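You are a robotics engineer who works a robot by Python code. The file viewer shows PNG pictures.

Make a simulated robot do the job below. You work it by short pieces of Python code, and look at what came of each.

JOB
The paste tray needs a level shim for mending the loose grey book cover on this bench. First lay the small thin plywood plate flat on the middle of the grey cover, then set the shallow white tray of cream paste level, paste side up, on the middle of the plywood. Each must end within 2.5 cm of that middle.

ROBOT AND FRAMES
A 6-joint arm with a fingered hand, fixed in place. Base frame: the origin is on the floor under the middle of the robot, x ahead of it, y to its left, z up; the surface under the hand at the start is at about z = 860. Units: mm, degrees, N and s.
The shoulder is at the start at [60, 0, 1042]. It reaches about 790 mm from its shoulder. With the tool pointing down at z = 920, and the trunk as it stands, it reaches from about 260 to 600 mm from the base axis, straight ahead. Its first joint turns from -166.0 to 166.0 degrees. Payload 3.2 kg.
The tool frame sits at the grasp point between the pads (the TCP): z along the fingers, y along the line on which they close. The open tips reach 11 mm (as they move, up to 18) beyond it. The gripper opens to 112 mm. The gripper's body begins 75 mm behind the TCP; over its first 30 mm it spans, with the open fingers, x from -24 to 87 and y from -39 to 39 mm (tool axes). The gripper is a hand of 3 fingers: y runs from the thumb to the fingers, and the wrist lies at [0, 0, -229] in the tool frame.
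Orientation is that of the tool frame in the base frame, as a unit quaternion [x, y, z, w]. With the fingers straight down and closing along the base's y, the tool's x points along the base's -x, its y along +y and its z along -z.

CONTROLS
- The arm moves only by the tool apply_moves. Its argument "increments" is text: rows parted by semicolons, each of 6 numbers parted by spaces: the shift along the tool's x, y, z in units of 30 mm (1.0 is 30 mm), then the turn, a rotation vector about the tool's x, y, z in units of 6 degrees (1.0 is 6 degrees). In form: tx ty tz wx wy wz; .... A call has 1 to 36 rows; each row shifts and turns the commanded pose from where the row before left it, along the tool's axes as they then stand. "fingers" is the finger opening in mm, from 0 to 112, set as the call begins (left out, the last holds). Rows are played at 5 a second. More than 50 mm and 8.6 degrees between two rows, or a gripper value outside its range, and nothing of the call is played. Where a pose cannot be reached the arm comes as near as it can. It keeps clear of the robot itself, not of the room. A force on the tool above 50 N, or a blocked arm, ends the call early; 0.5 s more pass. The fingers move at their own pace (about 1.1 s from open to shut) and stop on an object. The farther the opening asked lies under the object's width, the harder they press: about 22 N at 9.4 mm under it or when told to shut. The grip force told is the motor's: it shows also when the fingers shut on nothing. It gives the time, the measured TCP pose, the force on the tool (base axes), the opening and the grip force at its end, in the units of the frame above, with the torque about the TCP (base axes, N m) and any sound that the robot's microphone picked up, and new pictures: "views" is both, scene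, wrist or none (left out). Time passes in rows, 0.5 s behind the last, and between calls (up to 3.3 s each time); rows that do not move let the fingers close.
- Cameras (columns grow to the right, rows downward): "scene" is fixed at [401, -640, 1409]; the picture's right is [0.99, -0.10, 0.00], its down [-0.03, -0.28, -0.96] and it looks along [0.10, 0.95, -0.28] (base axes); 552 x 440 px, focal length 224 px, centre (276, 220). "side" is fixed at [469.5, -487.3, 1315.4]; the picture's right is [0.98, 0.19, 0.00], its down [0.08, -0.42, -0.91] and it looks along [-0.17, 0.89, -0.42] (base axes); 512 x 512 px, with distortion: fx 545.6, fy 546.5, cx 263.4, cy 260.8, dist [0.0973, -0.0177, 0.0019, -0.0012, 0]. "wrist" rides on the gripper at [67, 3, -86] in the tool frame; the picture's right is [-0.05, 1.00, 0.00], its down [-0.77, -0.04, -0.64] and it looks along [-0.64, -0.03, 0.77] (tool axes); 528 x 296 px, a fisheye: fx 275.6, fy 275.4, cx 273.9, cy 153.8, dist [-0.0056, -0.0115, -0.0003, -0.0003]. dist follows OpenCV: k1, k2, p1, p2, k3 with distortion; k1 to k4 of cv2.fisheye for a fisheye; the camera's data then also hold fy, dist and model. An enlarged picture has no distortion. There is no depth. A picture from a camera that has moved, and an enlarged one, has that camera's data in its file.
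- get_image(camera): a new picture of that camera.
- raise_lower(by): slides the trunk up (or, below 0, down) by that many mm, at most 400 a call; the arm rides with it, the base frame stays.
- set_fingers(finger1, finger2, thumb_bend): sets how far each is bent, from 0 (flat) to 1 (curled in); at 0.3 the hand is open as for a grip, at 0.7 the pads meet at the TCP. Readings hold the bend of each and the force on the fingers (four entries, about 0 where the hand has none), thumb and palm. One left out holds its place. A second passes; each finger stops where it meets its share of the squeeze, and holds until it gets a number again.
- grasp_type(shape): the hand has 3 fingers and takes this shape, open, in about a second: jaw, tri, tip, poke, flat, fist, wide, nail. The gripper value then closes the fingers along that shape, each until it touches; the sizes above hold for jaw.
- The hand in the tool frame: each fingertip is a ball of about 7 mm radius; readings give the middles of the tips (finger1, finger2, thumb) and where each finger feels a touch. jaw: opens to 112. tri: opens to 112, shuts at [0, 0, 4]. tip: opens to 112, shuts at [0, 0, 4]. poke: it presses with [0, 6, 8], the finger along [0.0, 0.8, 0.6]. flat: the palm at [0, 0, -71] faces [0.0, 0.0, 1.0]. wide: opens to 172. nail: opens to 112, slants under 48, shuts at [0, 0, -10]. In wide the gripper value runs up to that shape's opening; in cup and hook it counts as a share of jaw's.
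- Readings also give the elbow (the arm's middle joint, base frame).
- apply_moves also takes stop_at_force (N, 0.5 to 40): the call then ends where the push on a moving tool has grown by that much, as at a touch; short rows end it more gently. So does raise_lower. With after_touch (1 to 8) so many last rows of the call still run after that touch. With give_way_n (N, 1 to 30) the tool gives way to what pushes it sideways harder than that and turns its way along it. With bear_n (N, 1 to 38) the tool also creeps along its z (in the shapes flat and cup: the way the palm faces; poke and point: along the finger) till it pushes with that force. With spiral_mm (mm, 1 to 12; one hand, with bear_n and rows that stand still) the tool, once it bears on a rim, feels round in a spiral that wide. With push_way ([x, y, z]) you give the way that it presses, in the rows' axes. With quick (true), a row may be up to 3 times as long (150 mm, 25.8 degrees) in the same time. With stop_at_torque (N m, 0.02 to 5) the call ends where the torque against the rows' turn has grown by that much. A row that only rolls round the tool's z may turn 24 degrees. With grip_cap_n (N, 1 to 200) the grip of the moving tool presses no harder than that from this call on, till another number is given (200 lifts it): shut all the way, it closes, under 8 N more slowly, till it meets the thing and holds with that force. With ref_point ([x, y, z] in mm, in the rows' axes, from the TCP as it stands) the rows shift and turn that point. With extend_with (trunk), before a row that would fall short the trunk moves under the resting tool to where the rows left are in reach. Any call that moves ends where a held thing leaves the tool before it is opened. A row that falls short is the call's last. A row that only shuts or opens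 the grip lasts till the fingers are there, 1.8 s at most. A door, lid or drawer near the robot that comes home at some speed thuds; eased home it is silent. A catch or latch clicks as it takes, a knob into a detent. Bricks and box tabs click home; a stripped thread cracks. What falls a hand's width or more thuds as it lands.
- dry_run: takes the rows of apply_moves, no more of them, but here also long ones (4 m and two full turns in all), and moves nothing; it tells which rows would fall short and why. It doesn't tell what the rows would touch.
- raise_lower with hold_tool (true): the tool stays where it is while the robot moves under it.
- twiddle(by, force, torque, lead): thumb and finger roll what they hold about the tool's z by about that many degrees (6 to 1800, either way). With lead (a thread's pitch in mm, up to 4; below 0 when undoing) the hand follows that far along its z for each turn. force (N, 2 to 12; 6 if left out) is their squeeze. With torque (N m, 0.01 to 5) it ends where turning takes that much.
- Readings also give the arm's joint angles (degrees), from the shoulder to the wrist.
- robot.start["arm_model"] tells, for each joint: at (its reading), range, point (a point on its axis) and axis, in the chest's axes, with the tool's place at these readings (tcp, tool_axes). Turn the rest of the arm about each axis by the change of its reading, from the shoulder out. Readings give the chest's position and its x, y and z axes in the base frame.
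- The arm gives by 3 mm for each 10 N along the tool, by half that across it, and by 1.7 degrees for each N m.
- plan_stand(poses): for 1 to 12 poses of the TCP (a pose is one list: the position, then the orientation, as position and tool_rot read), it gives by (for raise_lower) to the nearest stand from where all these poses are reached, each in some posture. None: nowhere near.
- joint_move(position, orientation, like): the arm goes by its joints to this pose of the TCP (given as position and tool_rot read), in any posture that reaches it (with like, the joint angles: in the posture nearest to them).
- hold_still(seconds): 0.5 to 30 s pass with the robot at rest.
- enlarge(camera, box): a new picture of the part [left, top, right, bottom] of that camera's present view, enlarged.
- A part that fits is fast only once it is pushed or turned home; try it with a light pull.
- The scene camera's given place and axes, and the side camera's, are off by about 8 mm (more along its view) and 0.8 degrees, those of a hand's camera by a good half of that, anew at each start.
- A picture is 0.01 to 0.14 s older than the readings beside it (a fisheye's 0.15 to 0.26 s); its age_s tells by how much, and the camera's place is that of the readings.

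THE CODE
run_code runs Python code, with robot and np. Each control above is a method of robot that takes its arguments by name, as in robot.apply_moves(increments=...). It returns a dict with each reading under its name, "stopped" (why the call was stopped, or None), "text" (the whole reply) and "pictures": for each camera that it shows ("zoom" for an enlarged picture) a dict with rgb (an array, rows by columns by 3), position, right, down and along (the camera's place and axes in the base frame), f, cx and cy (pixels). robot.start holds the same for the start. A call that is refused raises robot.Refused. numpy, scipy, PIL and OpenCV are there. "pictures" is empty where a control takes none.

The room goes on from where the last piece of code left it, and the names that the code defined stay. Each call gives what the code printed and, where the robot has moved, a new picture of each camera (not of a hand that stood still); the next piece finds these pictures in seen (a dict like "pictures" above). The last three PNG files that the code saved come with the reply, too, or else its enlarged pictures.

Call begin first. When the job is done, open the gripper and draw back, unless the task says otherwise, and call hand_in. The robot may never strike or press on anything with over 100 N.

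Request:
begin()

```text
The code runs in /workdir/runs/start0.
time: 0.0
position: [150.0, 299.7, 1043.9]
tool_rot: [0.0, 1.0, 0.001, 0.0]
wrist_force: [0.3, 0.9, -0.1]
wrist_torque: [0.0, -0.01, -0.01]
opening: 112.1
grasp_force: 0.1
shape: jaw
bend: [0.3, 0.3, 0.3]
finger forces: [0.1, 0.0, 0.0, 0.0, 0.0, 0.0]
fingertips: [[9.9, 62.1, 6.3], [-10.5, 61.9, 4.7], [0.1, -62.5, 3.7]]
joint angles: [-73.2, 4.5, 0.0, 106.6, -23.4, 81.7, -40.2]
elbow: [78.0, 55.8, 1334.0]
trunk travel left (down, up): [-525.0, 65.0]
chest position: [-0.1, -0.2, 1042.5]
chest axes: [[1.0, 0.0002, 0.0001], [-0.0002, 1.0, -0.0001], [-0.0001, 0.0001, 1.0]]
at 0 s; pictures: scene, wrist, side
```

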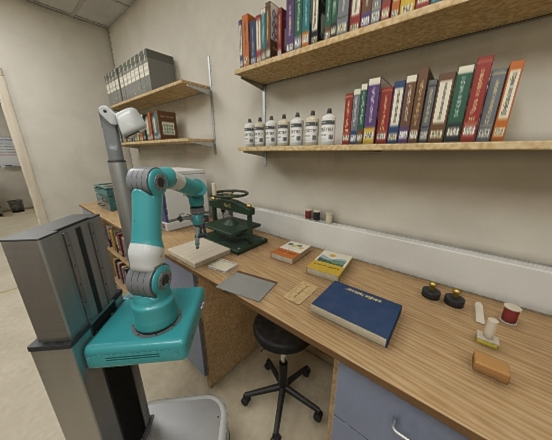

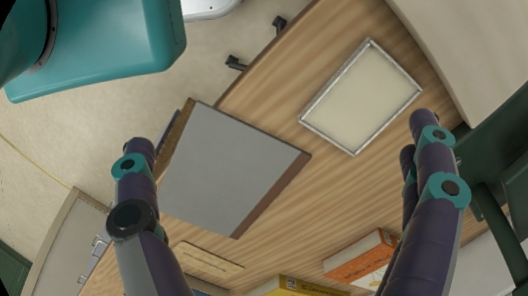

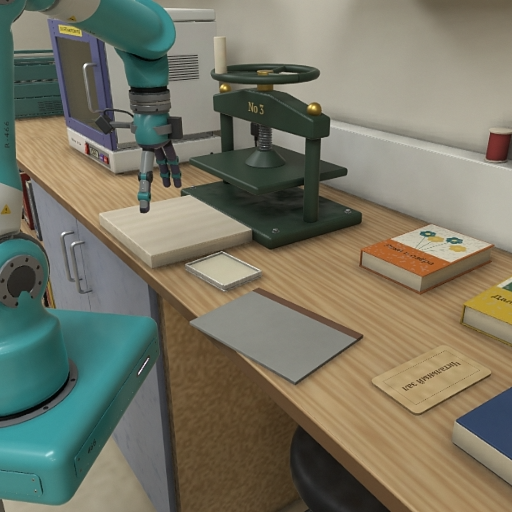

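```python
print(robot.start.keys())
for k,v in robot.start['pictures'].items():
    print(k,{a:b for a,b in v.items() if a!='rgb'})
print(robot.start['arm_model'])
r=robot.enlarge(camera='side',box=[170,230,290,310])
r=robot.enlarge(camera='side',box=[360,320,510,430])
r=robot.enlarge(camera='side',box=[180,270,380,400])
print(r['text'])
```

```text
dict_keys(['stopped', 'text', 'time', 'position', 'tool_rot', 'wrist_force', 'wrist_torque', 'opening', 'grasp_force', 'shape', 'bend', 'finger forces', 'fingertips', 'joint angles', 'elbow', 'trunk travel left (down, up)', 'chest position', 'chest axes', 'pictures', 'arm_model'])
scene {'position': array([ 401., -640., 1409.]), 'right': array([ 0.9948, -0.1019,  0.    ]), 'down': array([-0.0288, -0.2808, -0.9593]), 'along': array([ 0.0978,  0.9543, -0.2823]), 'f': 223.8, 'cx': 276.0, 'cy': 220.0, 'age_s': 0.021}
wrist {'position': array([  83. ,  302.7, 1130.9]), 'right': array([ 0.0475,  0.9988, -0.001 ]), 'down': array([ 0.7713, -0.0361,  0.6354]), 'along': array([ 0.6346, -0.0309, -0.7722]), 'f': 275.6, 'cx': 273.9, 'cy': 153.8, 'fy': 275.4, 'dist': array([-0.0056, -0.0115, -0.0003, -0.0003]), 'model': 'fisheye', 'age_s': 0.241}
side {'position': array([ 469.5, -487.3, 1315.4]), 'right': array([0.9815, 0.1913, 0.    ]), 'down': array([ 0.081 , -0.4159, -0.9058]), 'along': array([-0.1733,  0.8891, -0.4237]), 'f': 545.6, 'cx': 263.4, 'cy': 260.8, 'fy': 546.5, 'dist': array([ 0.0973, -0.0177,  0.0019, -0.0012,  0.    ]), 'model': 'radial', 'age_s': 0.016}
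{'at': [-73.2, 4.45, 0.0, 106.58, -23.37, 81.66, -40.18], 'range': [[-164.0, 164.0], [-84.0, 118.0], [0.0, 0.0], [2.0, 147.0], [-164.0, 164.0], [-164.0, 164.0], [-172.0, 172.0]], 'point': [[60.1, -0.1, -152.2], [60.1, -0.1, 0.1], [62.1, 6.5, 88.5], [76.5, 54.2, 292.3], [102.5, 140.5, 294.0], [150.5, 299.3, 230.2], [150.5, 299.3, 160.2]], 'axis': [[-0.0001, 0.0001, -1.0], [-0.9573, 0.289, 0.0001], [0.0, 0.0, 0.0], [-0.9573, 0.289, 0.0001], [0.2697, 0.8936, -0.3588], [-0.6617, 0.5587, -0.5], [-0.0001, 0.0002, -1.0]], 'slides': [False, False, False, False, False, False, False], 'tcp': [150.4, 299.3, 1.5], 'tool_axes': [[-1.0, -0.0002, 0.0001], [-0.0002, 1.0, 0.0002], [-0.0001, 0.0002, -1.0]]}
2.57 times; it has an f, cx and cy of its own
at 0 s; pictures: 002_zoom.png, 003_zoom.png, 004_zoom.png
```

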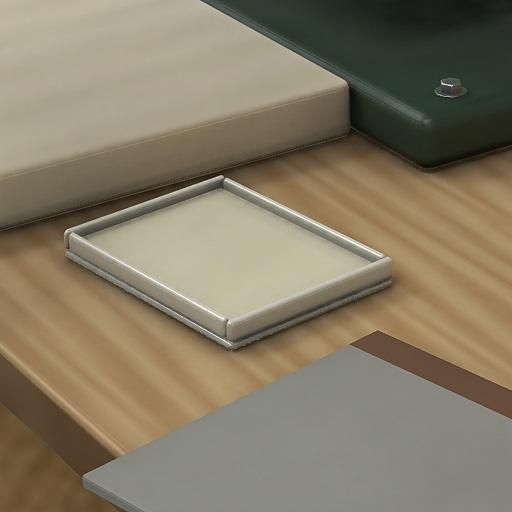

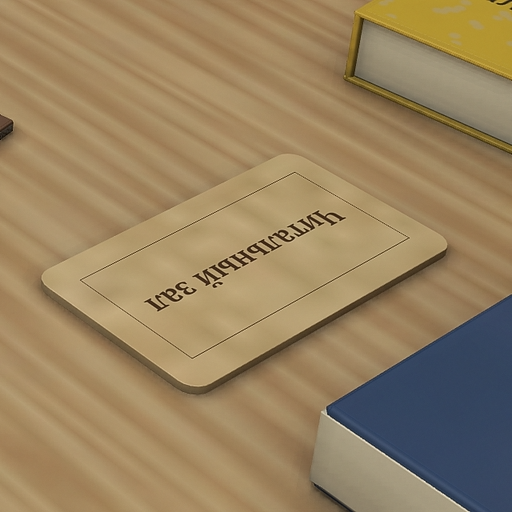

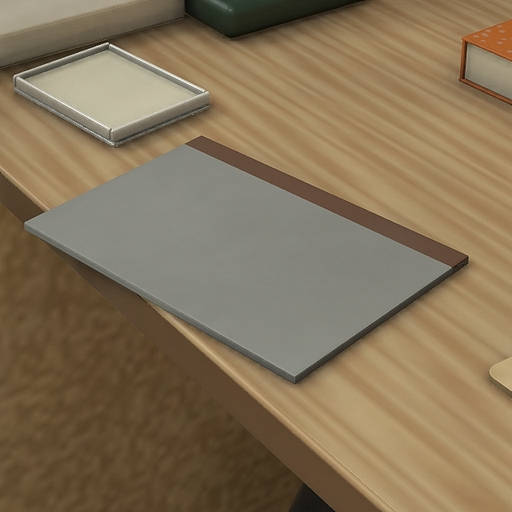

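```python
import cv2
from scipy.spatial.transform import Rotation as Rot
from PIL import Image
np.set_printoptions(precision=1,suppress=True)
def ray(c,u,v):
    fx=c['f'];fy=c.get('fy',fx)
    K=np.array([[fx,0,c['cx']],[0,fy,c['cy']],[0,0,1.]])
    p=np.array([[[u,v]]],float)
    m=c.get('model')
    if m=='fisheye' : x,y=cv2.fisheye.undistortPoints(p,K,np.array(c['dist'],float))[0,0]
    elif m=='radial': x,y=cv2.undistortPoints(p,K,np.array(c['dist'],float))[0,0]
    else: x,y=(u-c['cx'])/fx,(v-c['cy'])/fy
    d=x*np.array(c['right'])+y*np.array(c['down'])+np.array(c['along'])
    return np.array(c['position'],float),d/np.linalg.norm(d)
def bp(c,u,v,z=860):
    o,d=ray(c,u,v); return o+d*(z-o[2])/d[2]
def proj(c,P):
    P=np.atleast_2d(P).astype(float)
    Q=(P-c['position'])@np.array([c['right'],c['down'],c['along']]).T
    fx=c['f'];fy=c.get('fy',fx)
    K=np.array([[fx,0,c['cx']],[0,fy,c['cy']],[0,0,1.]])
    m=c.get('model')
    if m=='fisheye': return cv2.fisheye.projectPoints(Q[None],np.zeros(3),np.zeros(3),K,np.array(c['dist'],float))[0][0]
    if m=='radial': return cv2.projectPoints(Q,np.zeros(3),np.zeros(3),K,np.array(c['dist'],float))[0][:,0]
    return np.c_[fx*Q[:,0]/Q[:,2]+c['cx'],fy*Q[:,1]/Q[:,2]+c['cy']]
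S0=robot.start['pictures']['side'];W0=robot.start['pictures']['wrist'];C0=robot.start['pictures']['scene']
zt=robot.enlarge(camera='side',box=[170,230,290,310])['pictures']['zoom']
zp=robot.enlarge(camera='side',box=[360,320,510,430])['pictures']['zoom']
zc=robot.enlarge(camera='side',box=[180,270,380,400])['pictures']['zoom']
print('tray');
for p in [(66,232),(222,177),(391,259),(228,322)]: print(bp(zt,*p,875))
print('plate')
for p in [(33,277),(286,149),(456,243),(198,394)]: print(bp(zp,*p,864))
print('cover')
for p in [(25,223),(201,136),(468,256),(295,377)]: print(bp(zc,*p,864))
print('wrist tray')
for p in [(369,38),(423,91),(355,155),(299,120)]: print(bp(W0,*p,875))
print('wrist cover')
for p in [(190,98),(312,155),(236,239)]: print(bp(W0,*p,864))
print('edge',bp(S0,160,290),bp(S0,400,500), bp(W0,215,106),bp(W0,310,5))
Image.fromarray(W0['rgb']).resize((1584,888),Image.LANCZOS).save('a.png')
```

```text
tray
[149.3 393.5 875. ]
[201.2 463.9 875. ]
[294.6 394.4 875. ]
[240.9 324.6 875. ]
plate
[493.6 121.1 864. ]
[597.1 230.4 864. ]
[656.1 174.7 864. ]
[551.7  65.  864. ]
cover
[214.4 216.1 864. ]
[297.8 348.7 864. ]
[482.7 230.6 864. ]
[398.4  97.5 864. ]
wrist tray
[152.6 391.3 875. ]
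[209.5 464.7 875. ]
[299.9 393.1 875. ]
[246.5 322.3 875. ]
wrist cover
[217.1 202.1 864. ]
[306.6 340.1 864. ]
[495.1 215.4 864. ]
edge [127.7 314.7 860. ] [526.6 -61.3 860. ] [232.  228.1 860. ] [123.8 334.9 860. ]
at 0 s; pictures: a.png
```

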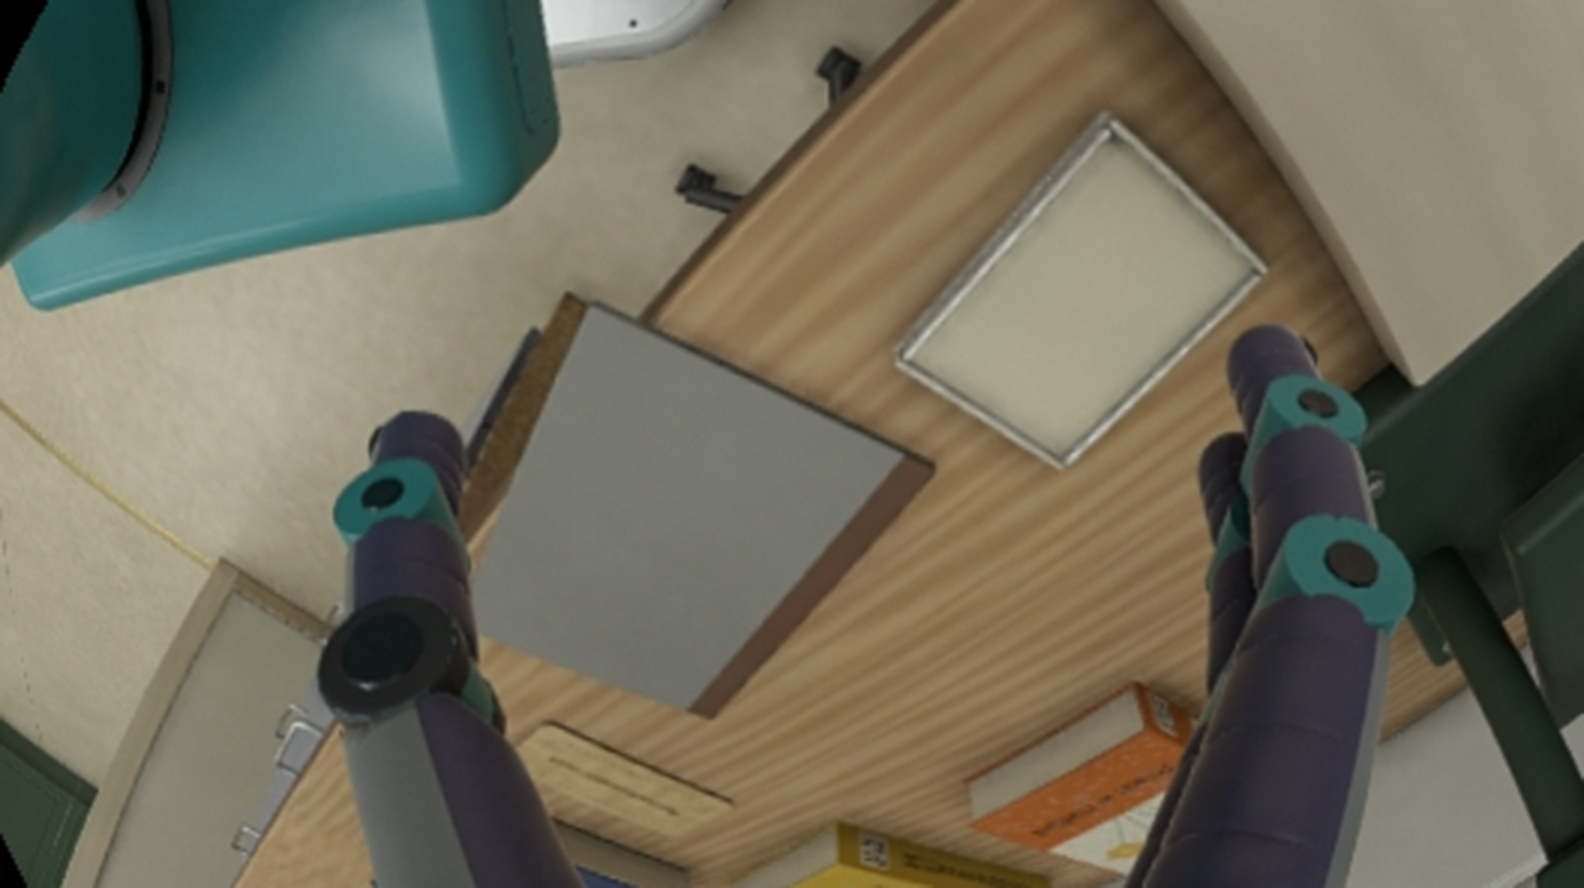

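```python
last=dict(robot.start)
def Rdown(yaw):
    return Rot.from_euler('z',yaw,degrees=True)*Rot.from_quat([0,1,0,0])
def rows_to(p0,R0,p1,R1,step=25,astep=6):
    p0=np.array(p0,float);p1=np.array(p1,float)
    rv=(R0.inv()*R1).as_rotvec()
    n=int(max(1,np.ceil(np.linalg.norm(p1-p0)/step),np.ceil(np.degrees(np.linalg.norm(rv))/astep)))
    rows=[]
    for i in range(n):
        Ri=R0*Rot.from_rotvec(rv*i/n)
        rows.append(np.r_[Ri.inv().apply((p1-p0)/n)/30,np.degrees(rv/n)/6])
    return rows
def fmt(rows): return '; '.join(' '.join('%.4f'%x for x in r) for r in rows)
def show(r,full=False):
    keys=['time','position','tool_rot','wrist_force','wrist_torque','opening','grasp_force','bend','finger forces','fingertips','joint angles','stopped']
    if full: print(r['text'])
    else: print({k:(np.round(r[k],3).tolist() if k!='stopped' else r[k]) for k in keys if k in r})
def do(rows,**kw):
    global last
    r=robot.apply_moves(increments=fmt(rows),**kw); last=r; return r
def cur(): return np.array(last['position'],float),Rot.from_quat(last['tool_rot'])
def go(p,R=None,step=25,astep=6,pad=0,**kw):
    p0,R0=cur()
    if R is None: R=R0
    rows=rows_to(p0,R0,p,R,step,astep)+[np.zeros(6)]*pad
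    while rows:
        r=do(rows[:36],**kw); rows=rows[36:]
        if r['stopped']: break
    return r
def dry(p,R):
    p0,R0=cur()
    return robot.dry_run(increments=fmt(rows_to(p0,R0,p,R,40,8)))['text']
for p,y in [([350,220,1000],-33),([575,148,1000],46.6),([575,148,870],46.6),([223,394,870],-37),([350,220,870],-33)]:
    print(p,robot.plan_stand(poses=[list(p)+list(Rdown(y).as_quat())])['text'])
print(dry([350,220,1020],Rdown(0)))
r=go([340,215,1020],Rdown(0),views='both');show(r,True)
W1=r['pictures']['wrist']
```

```text
[350, 220, 1000] by: 0.0
[575, 148, 1000] by: None
[575, 148, 870] by: None
[223, 394, 870] by: 0.0
[350, 220, 870] by: 0.0
every row is in reach
fingertips at the last pose, as now bent (base frame): [[340.0, 282.0, 1014.0], [360.0, 282.0, 1014.0], [350.0, 157.0, 1016.0]]
time: 2.3
position: [342.2, 215.2, 1019.2]
tool_rot: [0.0, 1.0, 0.001, -0.001]
wrist_force: [0.3, -0.3, -1.3]
wrist_torque: [0.0, 0.01, -0.01]
opening: 112.1
grasp_force: 0.1
shape: jaw
bend: [0.3, 0.3, 0.3]
finger forces: [0.0, 0.0, 0.1, 0.0, 0.0, 0.0]
fingertips: [[9.9, 62.1, 6.3], [-10.5, 61.9, 4.7], [0.1, -62.5, 3.7]]
joint angles: [-37.1, 13.3, 0.0, 100.2, -22.1, 78.6, -75.2]
elbow: [141.5, 60.6, 1321.4]
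joints allow a turn about the tool's z of: [240.0, -90.0]
trunk travel left (down, up): [-525.0, 65.0]
chest position: [-0.1, -0.1, 1042.5]
chest axes: [[1.0, 0.0, 0.0001], [0.0, 1.0, -0.0002], [-0.0001, 0.0002, 1.0]]
at 2 s; pictures: scene, wrist, side
```

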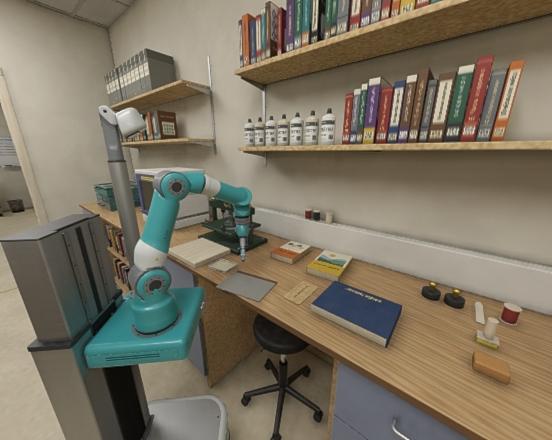

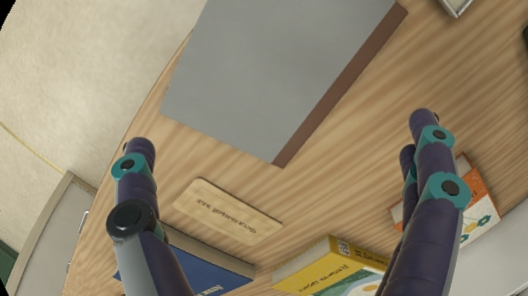

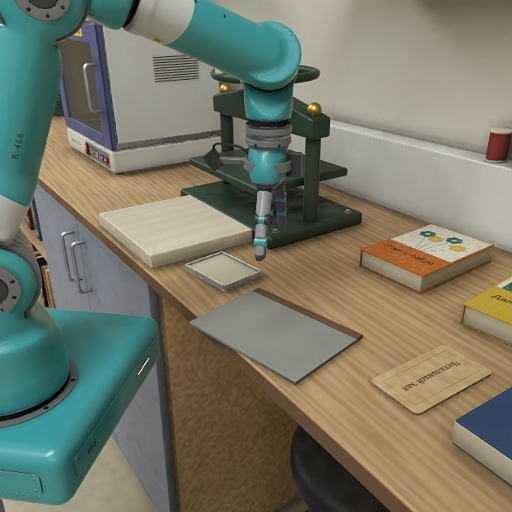

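```python
for p in [(200,178),(284,223),(244,247),(172,206)]: print(bp(W1,*p,864))
for s in [0,-10,-20,-30,-40,-50]:
    for z in [870,920]:
        p=np.array([575,148,z])+s*np.array([np.cos(np.radians(46.6)),np.sin(np.radians(46.6)),0])
        print(s,p,[robot.plan_stand(poses=[list(p)+list(Rdown(y).as_quat())])['text'] for y in (46.6,46.6-180)])
print(dry([575,148,870],Rdown(46.6)))
```

```text
[509.8 111.7 864. ]
[607.  215.6 864. ]
[673.8 147.5 864. ]
[565.5  54.8 864. ]
0 [575. 148. 870.] ['by: None', 'by: None']
0 [575. 148. 920.] ['by: None', 'by: None']
-10 [568.1 140.7 870. ] ['by: 0.0', 'by: 0.0']
-10 [568.1 140.7 920. ] ['by: None', 'by: None']
-20 [561.3 133.5 870. ] ['by: 0.0', 'by: 0.0']
-20 [561.3 133.5 920. ] ['by: 0.0', 'by: 0.0']
-30 [554.4 126.2 870. ] ['by: 0.0', 'by: 0.0']
-30 [554.4 126.2 920. ] ['by: 0.0', 'by: 0.0']
-40 [547.5 118.9 870. ] ['by: 0.0', 'by: 0.0']
-40 [547.5 118.9 920. ] ['by: 0.0', 'by: 0.0']
-50 [540.6 111.7 870. ] ['by: 0.0', 'by: 0.0']
-50 [540.6 111.7 920. ] ['by: 0.0', 'by: 0.0']
every row is in reach
fingertips at the last pose, as now bent (base frame): [[521.0, 183.0, 866.0], [535.0, 197.0, 866.0], [619.0, 104.0, 868.0]]
at 2 s; pictures: scene, wrist, side
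```

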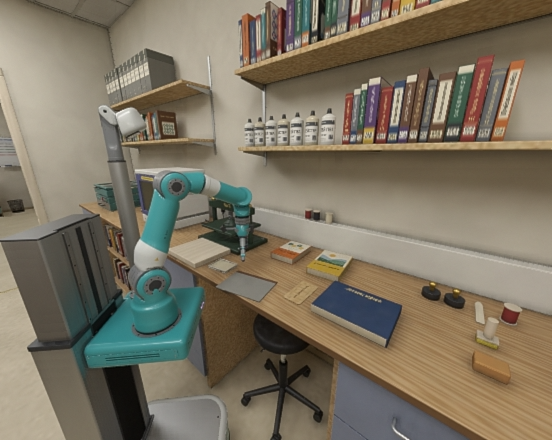

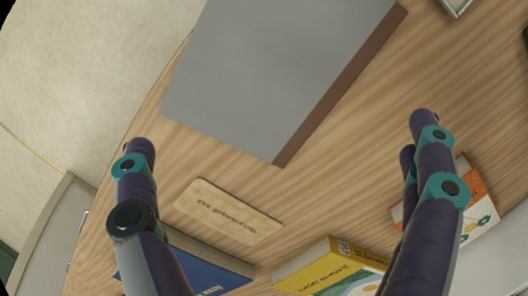

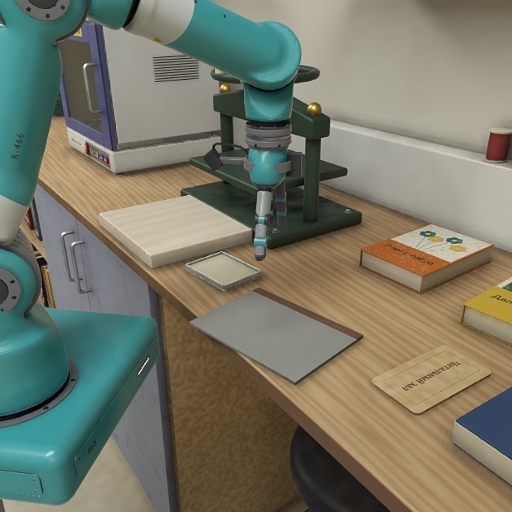

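```python
print(dry([530,100,960],Rdown(46.6)))
r=go([530,100,960],Rdown(46.6),pad=2,views='both');show(r,True)
W2=robot.get_image(camera='wrist')['pictures']['wrist']
Image.fromarray(W2['rgb']).resize((1584,888),Image.LANCZOS).save('a.png')
```

```text
every row is in reach
fingertips at the last pose, as now bent (base frame): [[476.0, 135.0, 956.0], [490.0, 149.0, 956.0], [574.0, 56.0, 958.0]]
time: 4.9
position: [528.0, 100.3, 960.8]
tool_rot: [-0.394, 0.919, 0.0, 0.003]
wrist_force: [0.4, 0.7, -0.3]
mean force: [0.76, -0.29, 0.06]
wrist_torque: [0.0, -0.03, 0.0]
opening: 112.1
grasp_force: 0.0
shape: jaw
bend: [0.3, 0.3, 0.3]
finger forces: [0.0, 0.0, 0.1, 0.0, 0.0, 0.1]
fingertips: [[9.9, 62.1, 6.3], [-10.5, 61.9, 4.7], [0.1, -62.5, 3.7]]
joint angles: [-12.0, 41.0, 0.0, 68.1, -24.2, 83.8, -148.6]
elbow: [274.1, 49.0, 1245.8]
joints allow a turn about the tool's z of: [320.0, -20.0]
trunk travel left (down, up): [-525.0, 65.0]
chest position: [-0.1, -0.1, 1042.5]
chest axes: [[1.0, 0.0, 0.0001], [0.0, 1.0, -0.0002], [-0.0001, 0.0002, 1.0]]
at 5 s; pictures: scene, wrist, side, a.png
```

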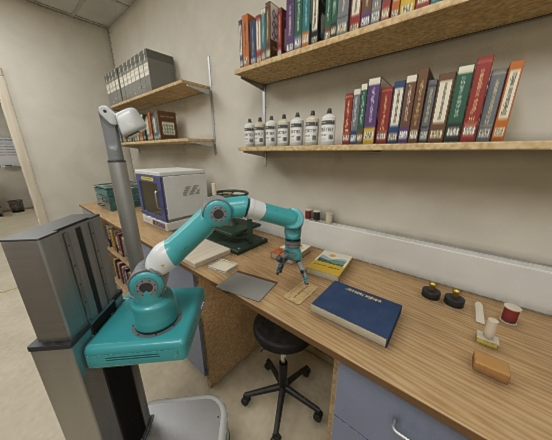

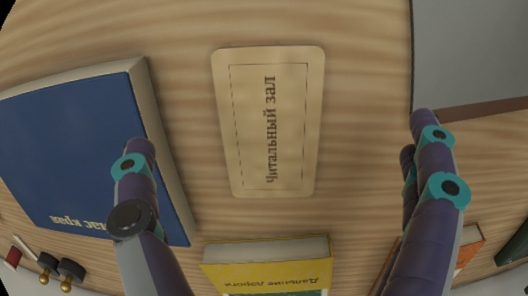

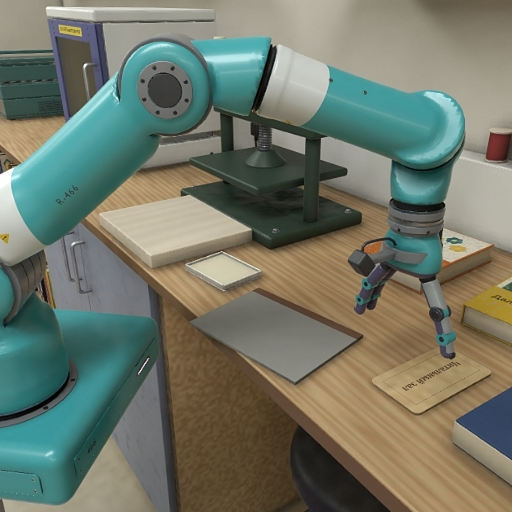

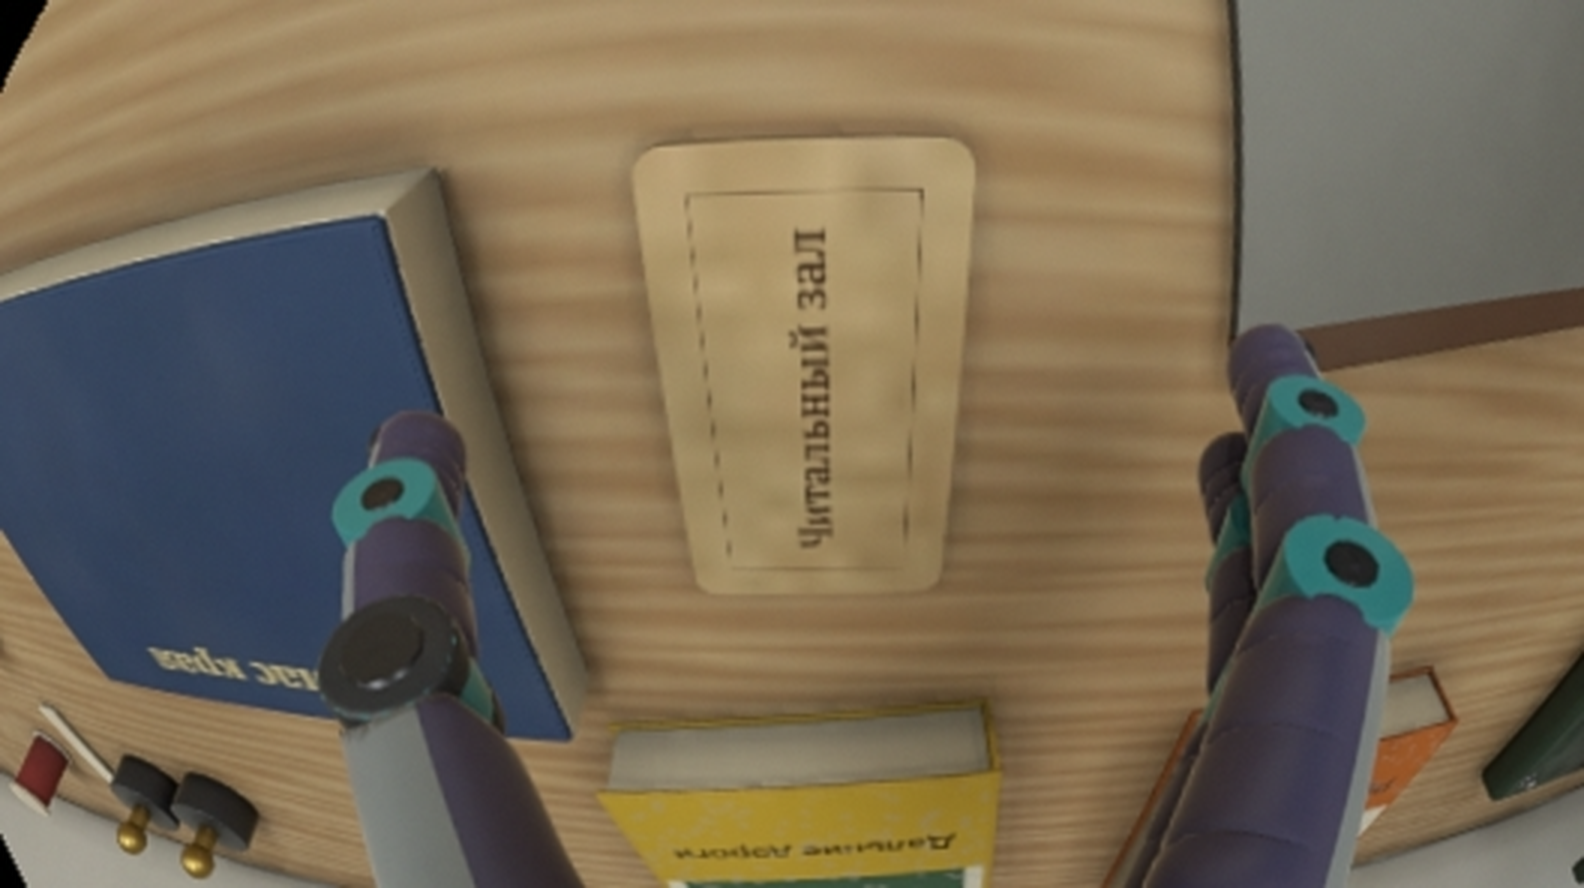

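```python
def ortho(c,x0,x1,y0,y1,z,s=3,grid=20):
    xs=np.arange(x0,x1,1/s);ys=np.arange(y1,y0,-1/s)
    X,Y=np.meshgrid(xs,ys)
    uv=proj(c,np.c_[X.ravel(),Y.ravel(),np.full(X.size,z)]).reshape(*X.shape,2).astype(np.float32)
    im=cv2.remap(np.ascontiguousarray(c['rgb']),uv[...,0],uv[...,1],cv2.INTER_CUBIC)
    if grid:
        for x in range(int(np.ceil(x0/grid)*grid),int(x1),grid):
            u=int((x-x0)*s); cv2.line(im,(u,0),(u,8),(255,0,0),1); cv2.putText(im,str(x),(u-12,20),0,0.35,(255,255,255),1)
        for y in range(int(np.ceil(y0/grid)*grid),int(y1),grid):
            v=int((y1-y)*s); cv2.line(im,(0,v),(8,v),(255,0,0),1); cv2.putText(im,str(y),(10,v+4),0,0.35,(255,255,255),1)
    return im
for p in [(686,194),(923,189),(905,567),(731,569)]: print(bp(W2,(p[0]+.5)/3-.5,(p[1]+.5)/3-.5,864))
for p in [(80,279),(295,171),(410,238),(192,358)]: print(bp(zp,*p,864))
print(W2['position'],W2['right'],W2['down'],W2['along'])
a=ortho(W2,470,700,20,250,864);b=ortho(zp,470,700,20,250,864)
Image.fromarray(np.hstack([a,b])).save('a.png')
```

```text
[553.5  79.2 864. ]
[513.9 118.9 864. ]
[604. 210. 864.]
[644.4 169.7 864. ]
[511.2 123.3 864. ]
[599.2 214.1 864. ]
[638.9 174.7 864. ]
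[550.7  84.3 864. ]
[ 479.8   54.3 1048.6] [-0.7  0.7 -0. ] [0.6 0.5 0.6] [ 0.5  0.4 -0.8]
at 5 s; pictures: a.png
```

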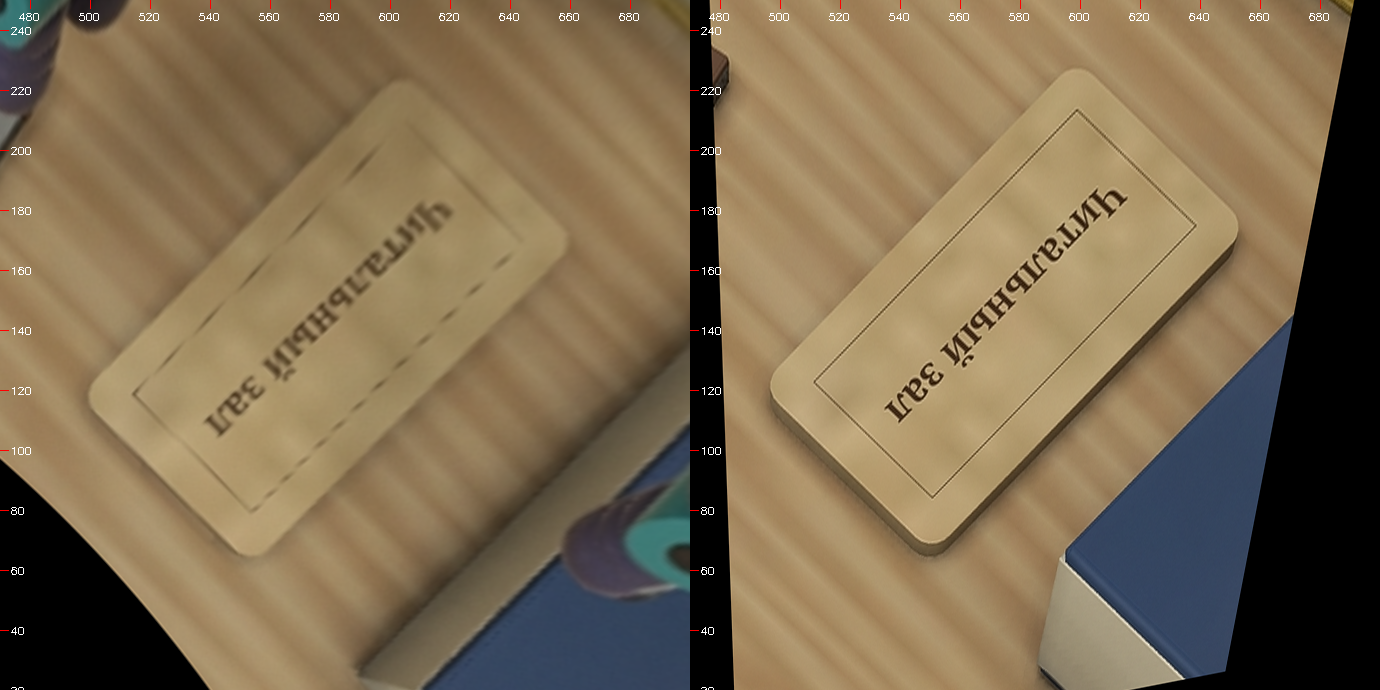

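```python
Z=[np.zeros(6)]
for f in [95,80]:
    r=do(Z*4,fingers=f); print('jaw',f,r['opening'],r['fingertips'],r['bend'])
r=robot.grasp_type(shape='nail');last=r;print(r['text'])
ims=[]
for f in [95,80,70,48,30,95]:
    r=do(Z*4,fingers=f); print(f,r['opening'],r['fingertips'],r['bend'])
    if f in(80,48): ims.append(robot.enlarge(camera='side',box=[340,250,480,390])['pictures']['zoom']['rgb'])
Image.fromarray(np.hstack(ims)).save('a.png')
```

```text
jaw 95 93.4 [[9.6, 54.2, 3.2], [-10.4, 53.4, 4.3], [-0.1, -55.1, 3.6]] [0.36, 0.36, 0.37]
jaw 80 79.7 [[10.3, 45.8, 4.9], [-10.5, 45.8, 5.9], [0.1, -47.1, 4.2]] [0.42, 0.42, 0.42]
time: 9.2
position: [528.0, 100.5, 960.9]
tool_rot: [-0.394, 0.919, -0.001, 0.003]
wrist_force: [0.4, 1.4, 0.3]
wrist_torque: [0.01, 0.0, -0.02]
opening: 110.2
grasp_force: 0.1
shape: nail
bend: [0.3, 0.31, 0.31]
finger forces: [0.0, 0.0, 0.1, 0.1, 0.1, 0.1]
fingertips: [[10.6, 62.0, 3.7], [-10.2, 62.2, 4.3], [0.3, -64.0, 2.9]]
joint angles: [-12.0, 40.9, 0.0, 68.2, -24.2, 83.7, -148.4]
elbow: [273.6, 46.6, 1241.9]
trunk travel left (down, up): [-525.0, 65.0]
chest position: [-0.0, -0.2, 1042.5]
chest axes: [[1.0, 0.0, 0.0], [0.0, 1.0, -0.0001], [0.0, 0.0001, 1.0]]
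95 94.0 [[8.9, 54.3, 3.6], [-9.5, 53.8, 4.2], [0.1, -55.3, 3.9]] [0.36, 0.36, 0.37]
80 78.1 [[10.1, 45.8, 4.2], [-10.3, 45.4, 4.6], [-0.1, -47.6, 4.7]] [0.42, 0.42, 0.42]
70 69.8 [[9.2, 40.4, 2.9], [-9.2, 40.7, 3.5], [-0.2, -42.6, 1.3]] [0.45, 0.45, 0.46]
48 48.1 [[10.3, 29.7, -9.4], [-10.3, 31.3, -9.0], [0.8, -32.4, -9.6]] [0.56, 0.56, 0.42]
30 30.3 [[10.0, 21.8, -9.1], [-9.2, 22.4, -10.9], [-0.5, -22.7, -11.0]] [0.64, 0.64, 0.45]
95 94.0 [[10.1, 54.8, 4.2], [-10.8, 53.7, 3.7], [-0.1, -55.0, 2.8]] [0.36, 0.36, 0.37]
at 19 s; pictures: scene, wrist, side, a.png
```

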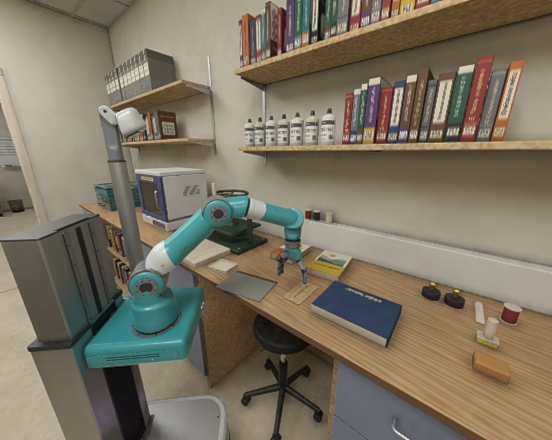

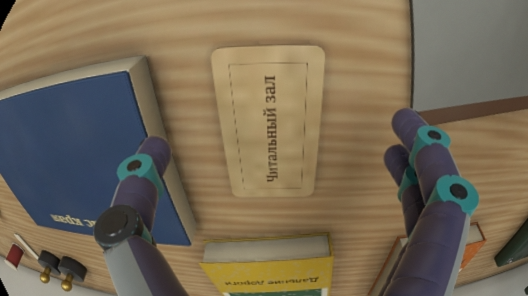

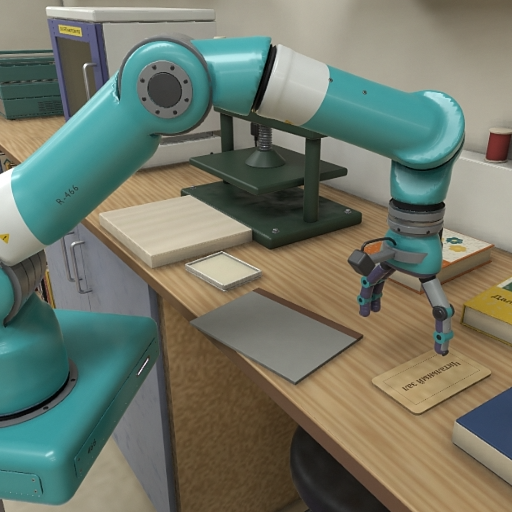

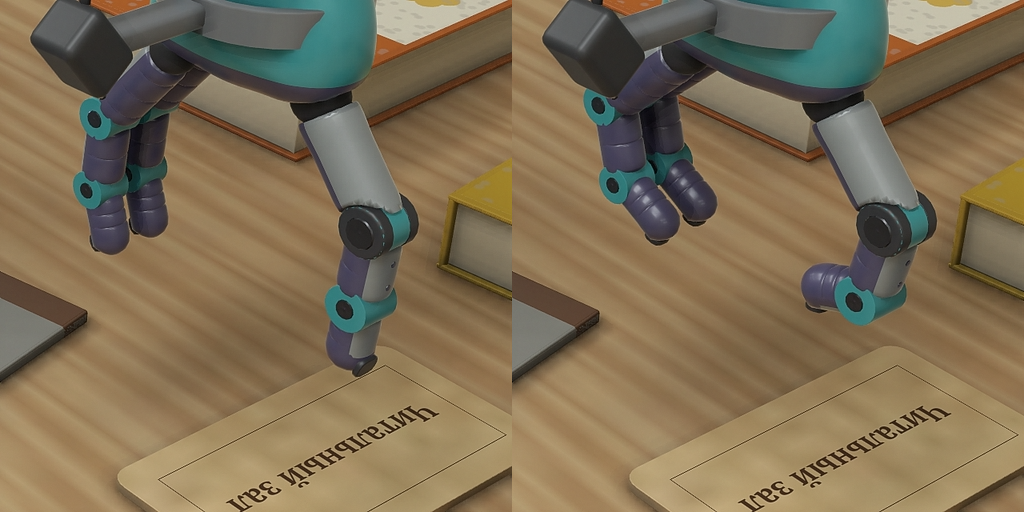

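```python
r=robot.grasp_type(shape='jaw');last=r
r=do(Z*3,fingers=98)
Rp=Rdown(45.3)
print(dry([571,138,895],Rp))
r=go([571,138,895],Rp,step=15,pad=3);show(r)
W3=robot.get_image(camera='wrist')['pictures']['wrist']
a=ortho(W3,470,700,20,250,864)
Image.fromarray(a).save('a.png')
z=robot.enlarge(camera='side',box=[360,300,510,430])['pictures']['zoom']
Image.fromarray(z['rgb']).save('b.png')
```

```text
every row is in reach
fingertips at the last pose, as now bent (base frame): [[525.0, 168.0, 890.0], [539.0, 183.0, 890.0], [611.0, 98.0, 891.0]]
{'time': 23.4, 'position': [571.1, 138.4, 895.5], 'tool_rot': [-0.385, 0.923, -0.001, -0.002], 'wrist_force': [0.2, 0.4, 0.0], 'wrist_torque': [0.04, 0.01, 0.02], 'opening': 97.3, 'grasp_force': 0.1, 'bend': [0.35, 0.35, 0.35], 'finger forces': [0.0, 0.0, 0.0, 0.0, 0.1, 0.0], 'fingertips': [[9.4, 55.3, 4.6], [-10.3, 56.5, 4.3], [0.2, -55.5, 3.3]], 'joint angles': [-15.2, 58.4, 0.0, 48.6, -25.6, 87.0, -145.5], 'stopped': None}
at 24 s; pictures: scene, wrist, side, a.png, b.png
```

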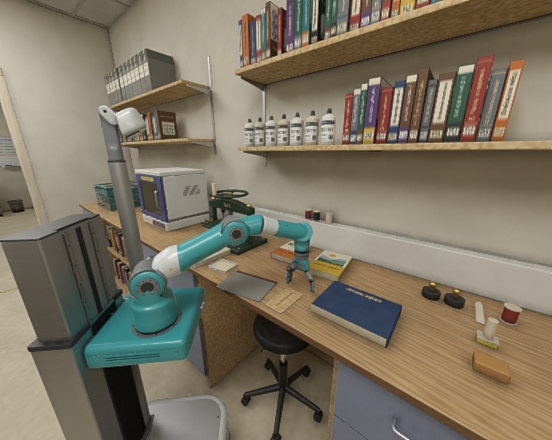

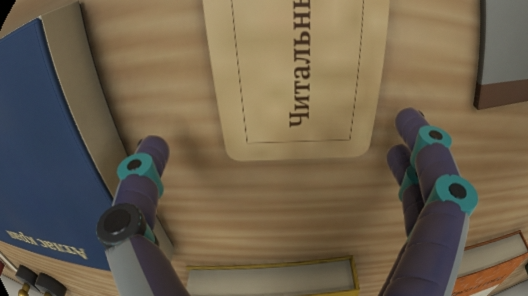

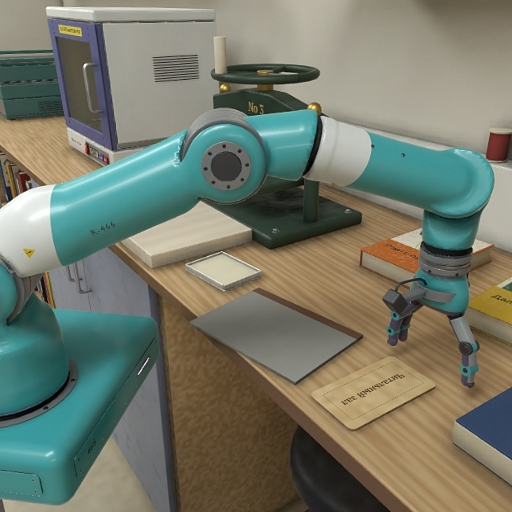

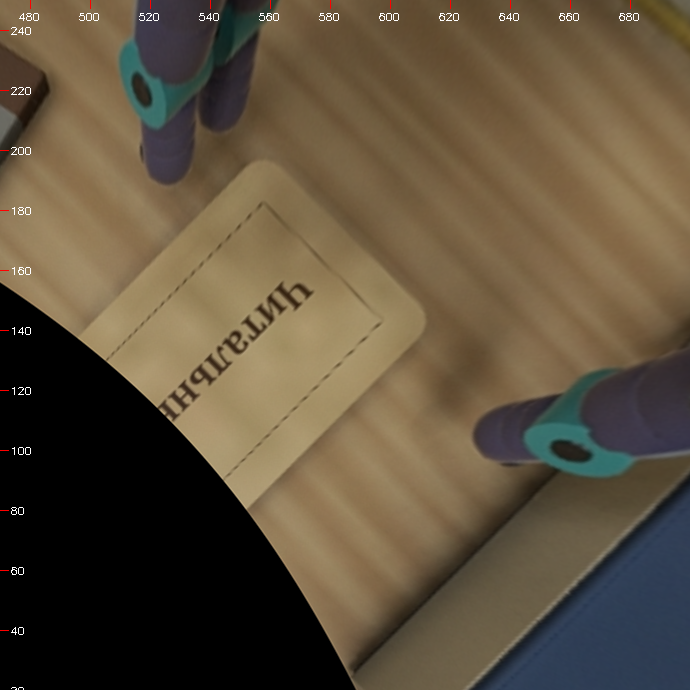

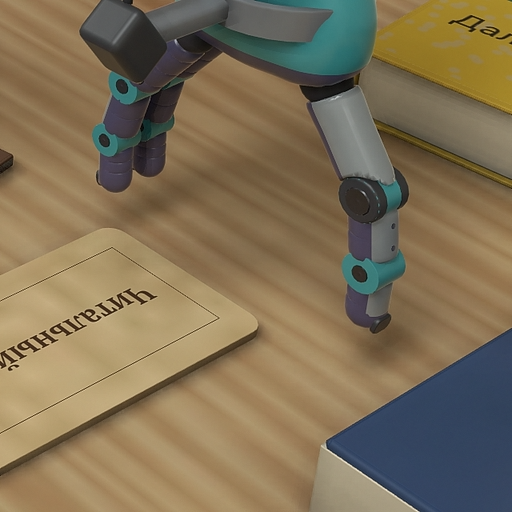

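```python
Sa=robot.get_image(camera='side')['pictures']['side']
r=robot.hold_still(seconds=2);last=r;show(r)
Sb=robot.get_image(camera='side')['pictures']['side']
zp2=robot.enlarge(camera='side',box=[300,330,450,440])['pictures']['zoom']
a=ortho(Sa,420,650,0,230,864);b=ortho(zp2,420,650,0,230,864)
Image.fromarray(np.hstack([a,b])).save('a.png')
d=np.abs(Sb['rgb'].astype(int)-S0['rgb'].astype(int)).sum(2)
Image.fromarray(np.clip(d*2,0,255).astype(np.uint8)).save('b.png')
```

```text
{'time': 25.5, 'position': [571.0, 138.3, 895.6], 'tool_rot': [-0.385, 0.923, -0.001, -0.001], 'wrist_force': [-0.1, 0.3, 0.0], 'wrist_torque': [0.01, 0.01, 0.02], 'opening': 97.3, 'grasp_force': 0.1, 'bend': [0.35, 0.35, 0.35], 'finger forces': [0.0, 0.1, 0.0, 0.0, 0.1, 0.0], 'fingertips': [[9.4, 55.3, 4.6], [-10.3, 56.5, 4.3], [0.2, -55.5, 3.3]], 'joint angles': [-15.2, 58.4, 0.0, 48.7, -25.6, 86.9, -145.5], 'stopped': None}
at 26 s; pictures: scene, wrist, side, a.png, b.png
```

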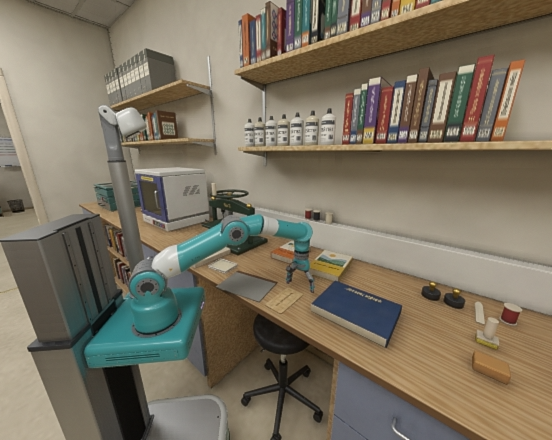

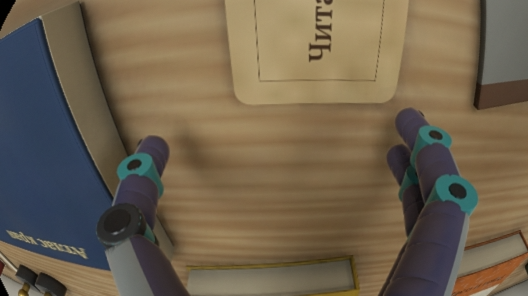

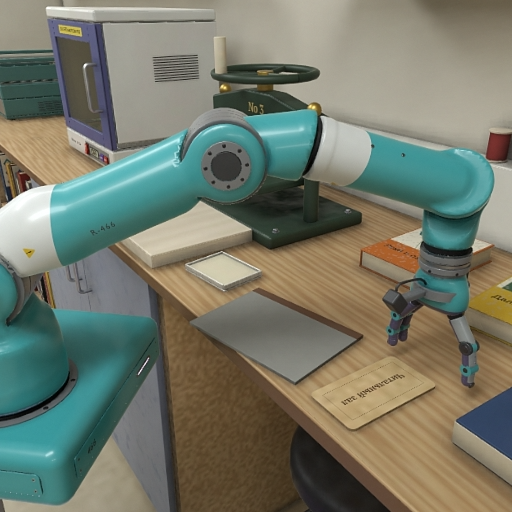

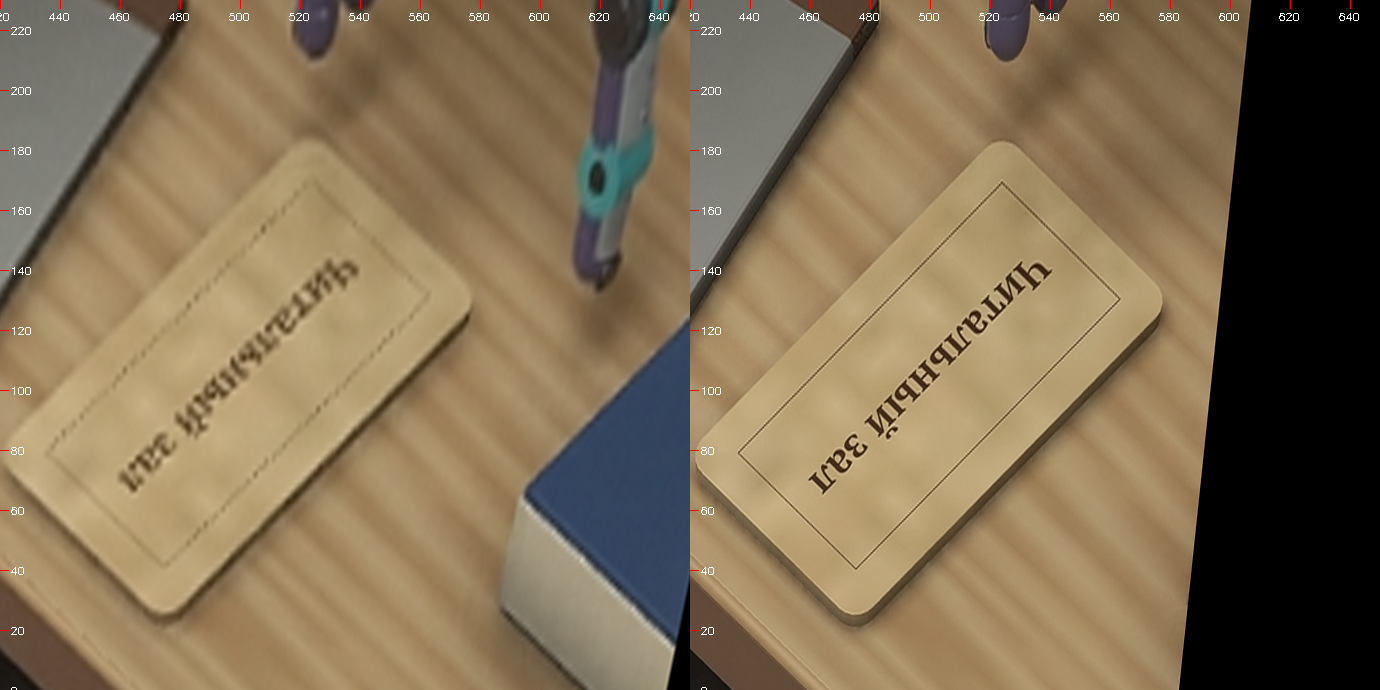

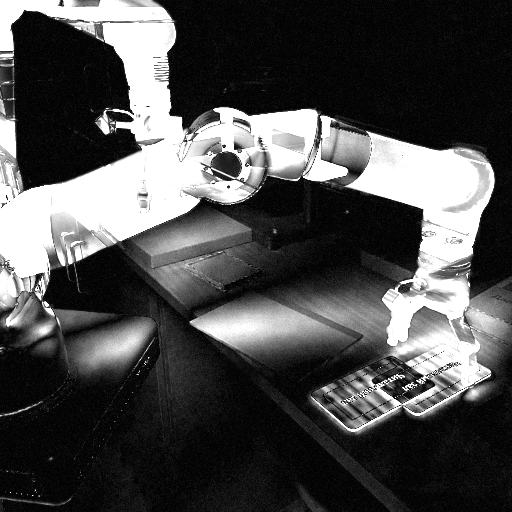

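```python
r=go([503,101,897],Rp,step=15,pad=3);show(r)
W4=robot.get_image(camera='wrist')['pictures']['wrist']
zp3=robot.enlarge(camera='side',box=[300,310,450,440])['pictures']['zoom']
a=ortho(W4,420,650,0,230,864);b=ortho(zp3,420,650,0,230,864)
Image.fromarray(np.hstack([a,b])).save('a.png')
Image.fromarray(zp3['rgb']).save('b.png')
```

```text
{'time': 27.4, 'position': [504.8, 100.2, 896.1], 'tool_rot': [-0.385, 0.923, -0.001, -0.001], 'wrist_force': [0.2, 0.9, 0.5], 'wrist_torque': [0.02, -0.03, -0.02], 'opening': 97.3, 'grasp_force': 0.0, 'bend': [0.35, 0.35, 0.35], 'finger forces': [0.1, 0.1, 0.0, 0.1, 0.1, 0.1], 'fingertips': [[9.4, 55.3, 4.6], [-10.3, 56.5, 4.3], [0.2, -55.5, 3.3]], 'joint angles': [-12.8, 40.9, 0.0, 83.2, -18.2, 65.7, -140.3], 'stopped': None}
at 27 s; pictures: scene, wrist, side, a.png, b.png
```

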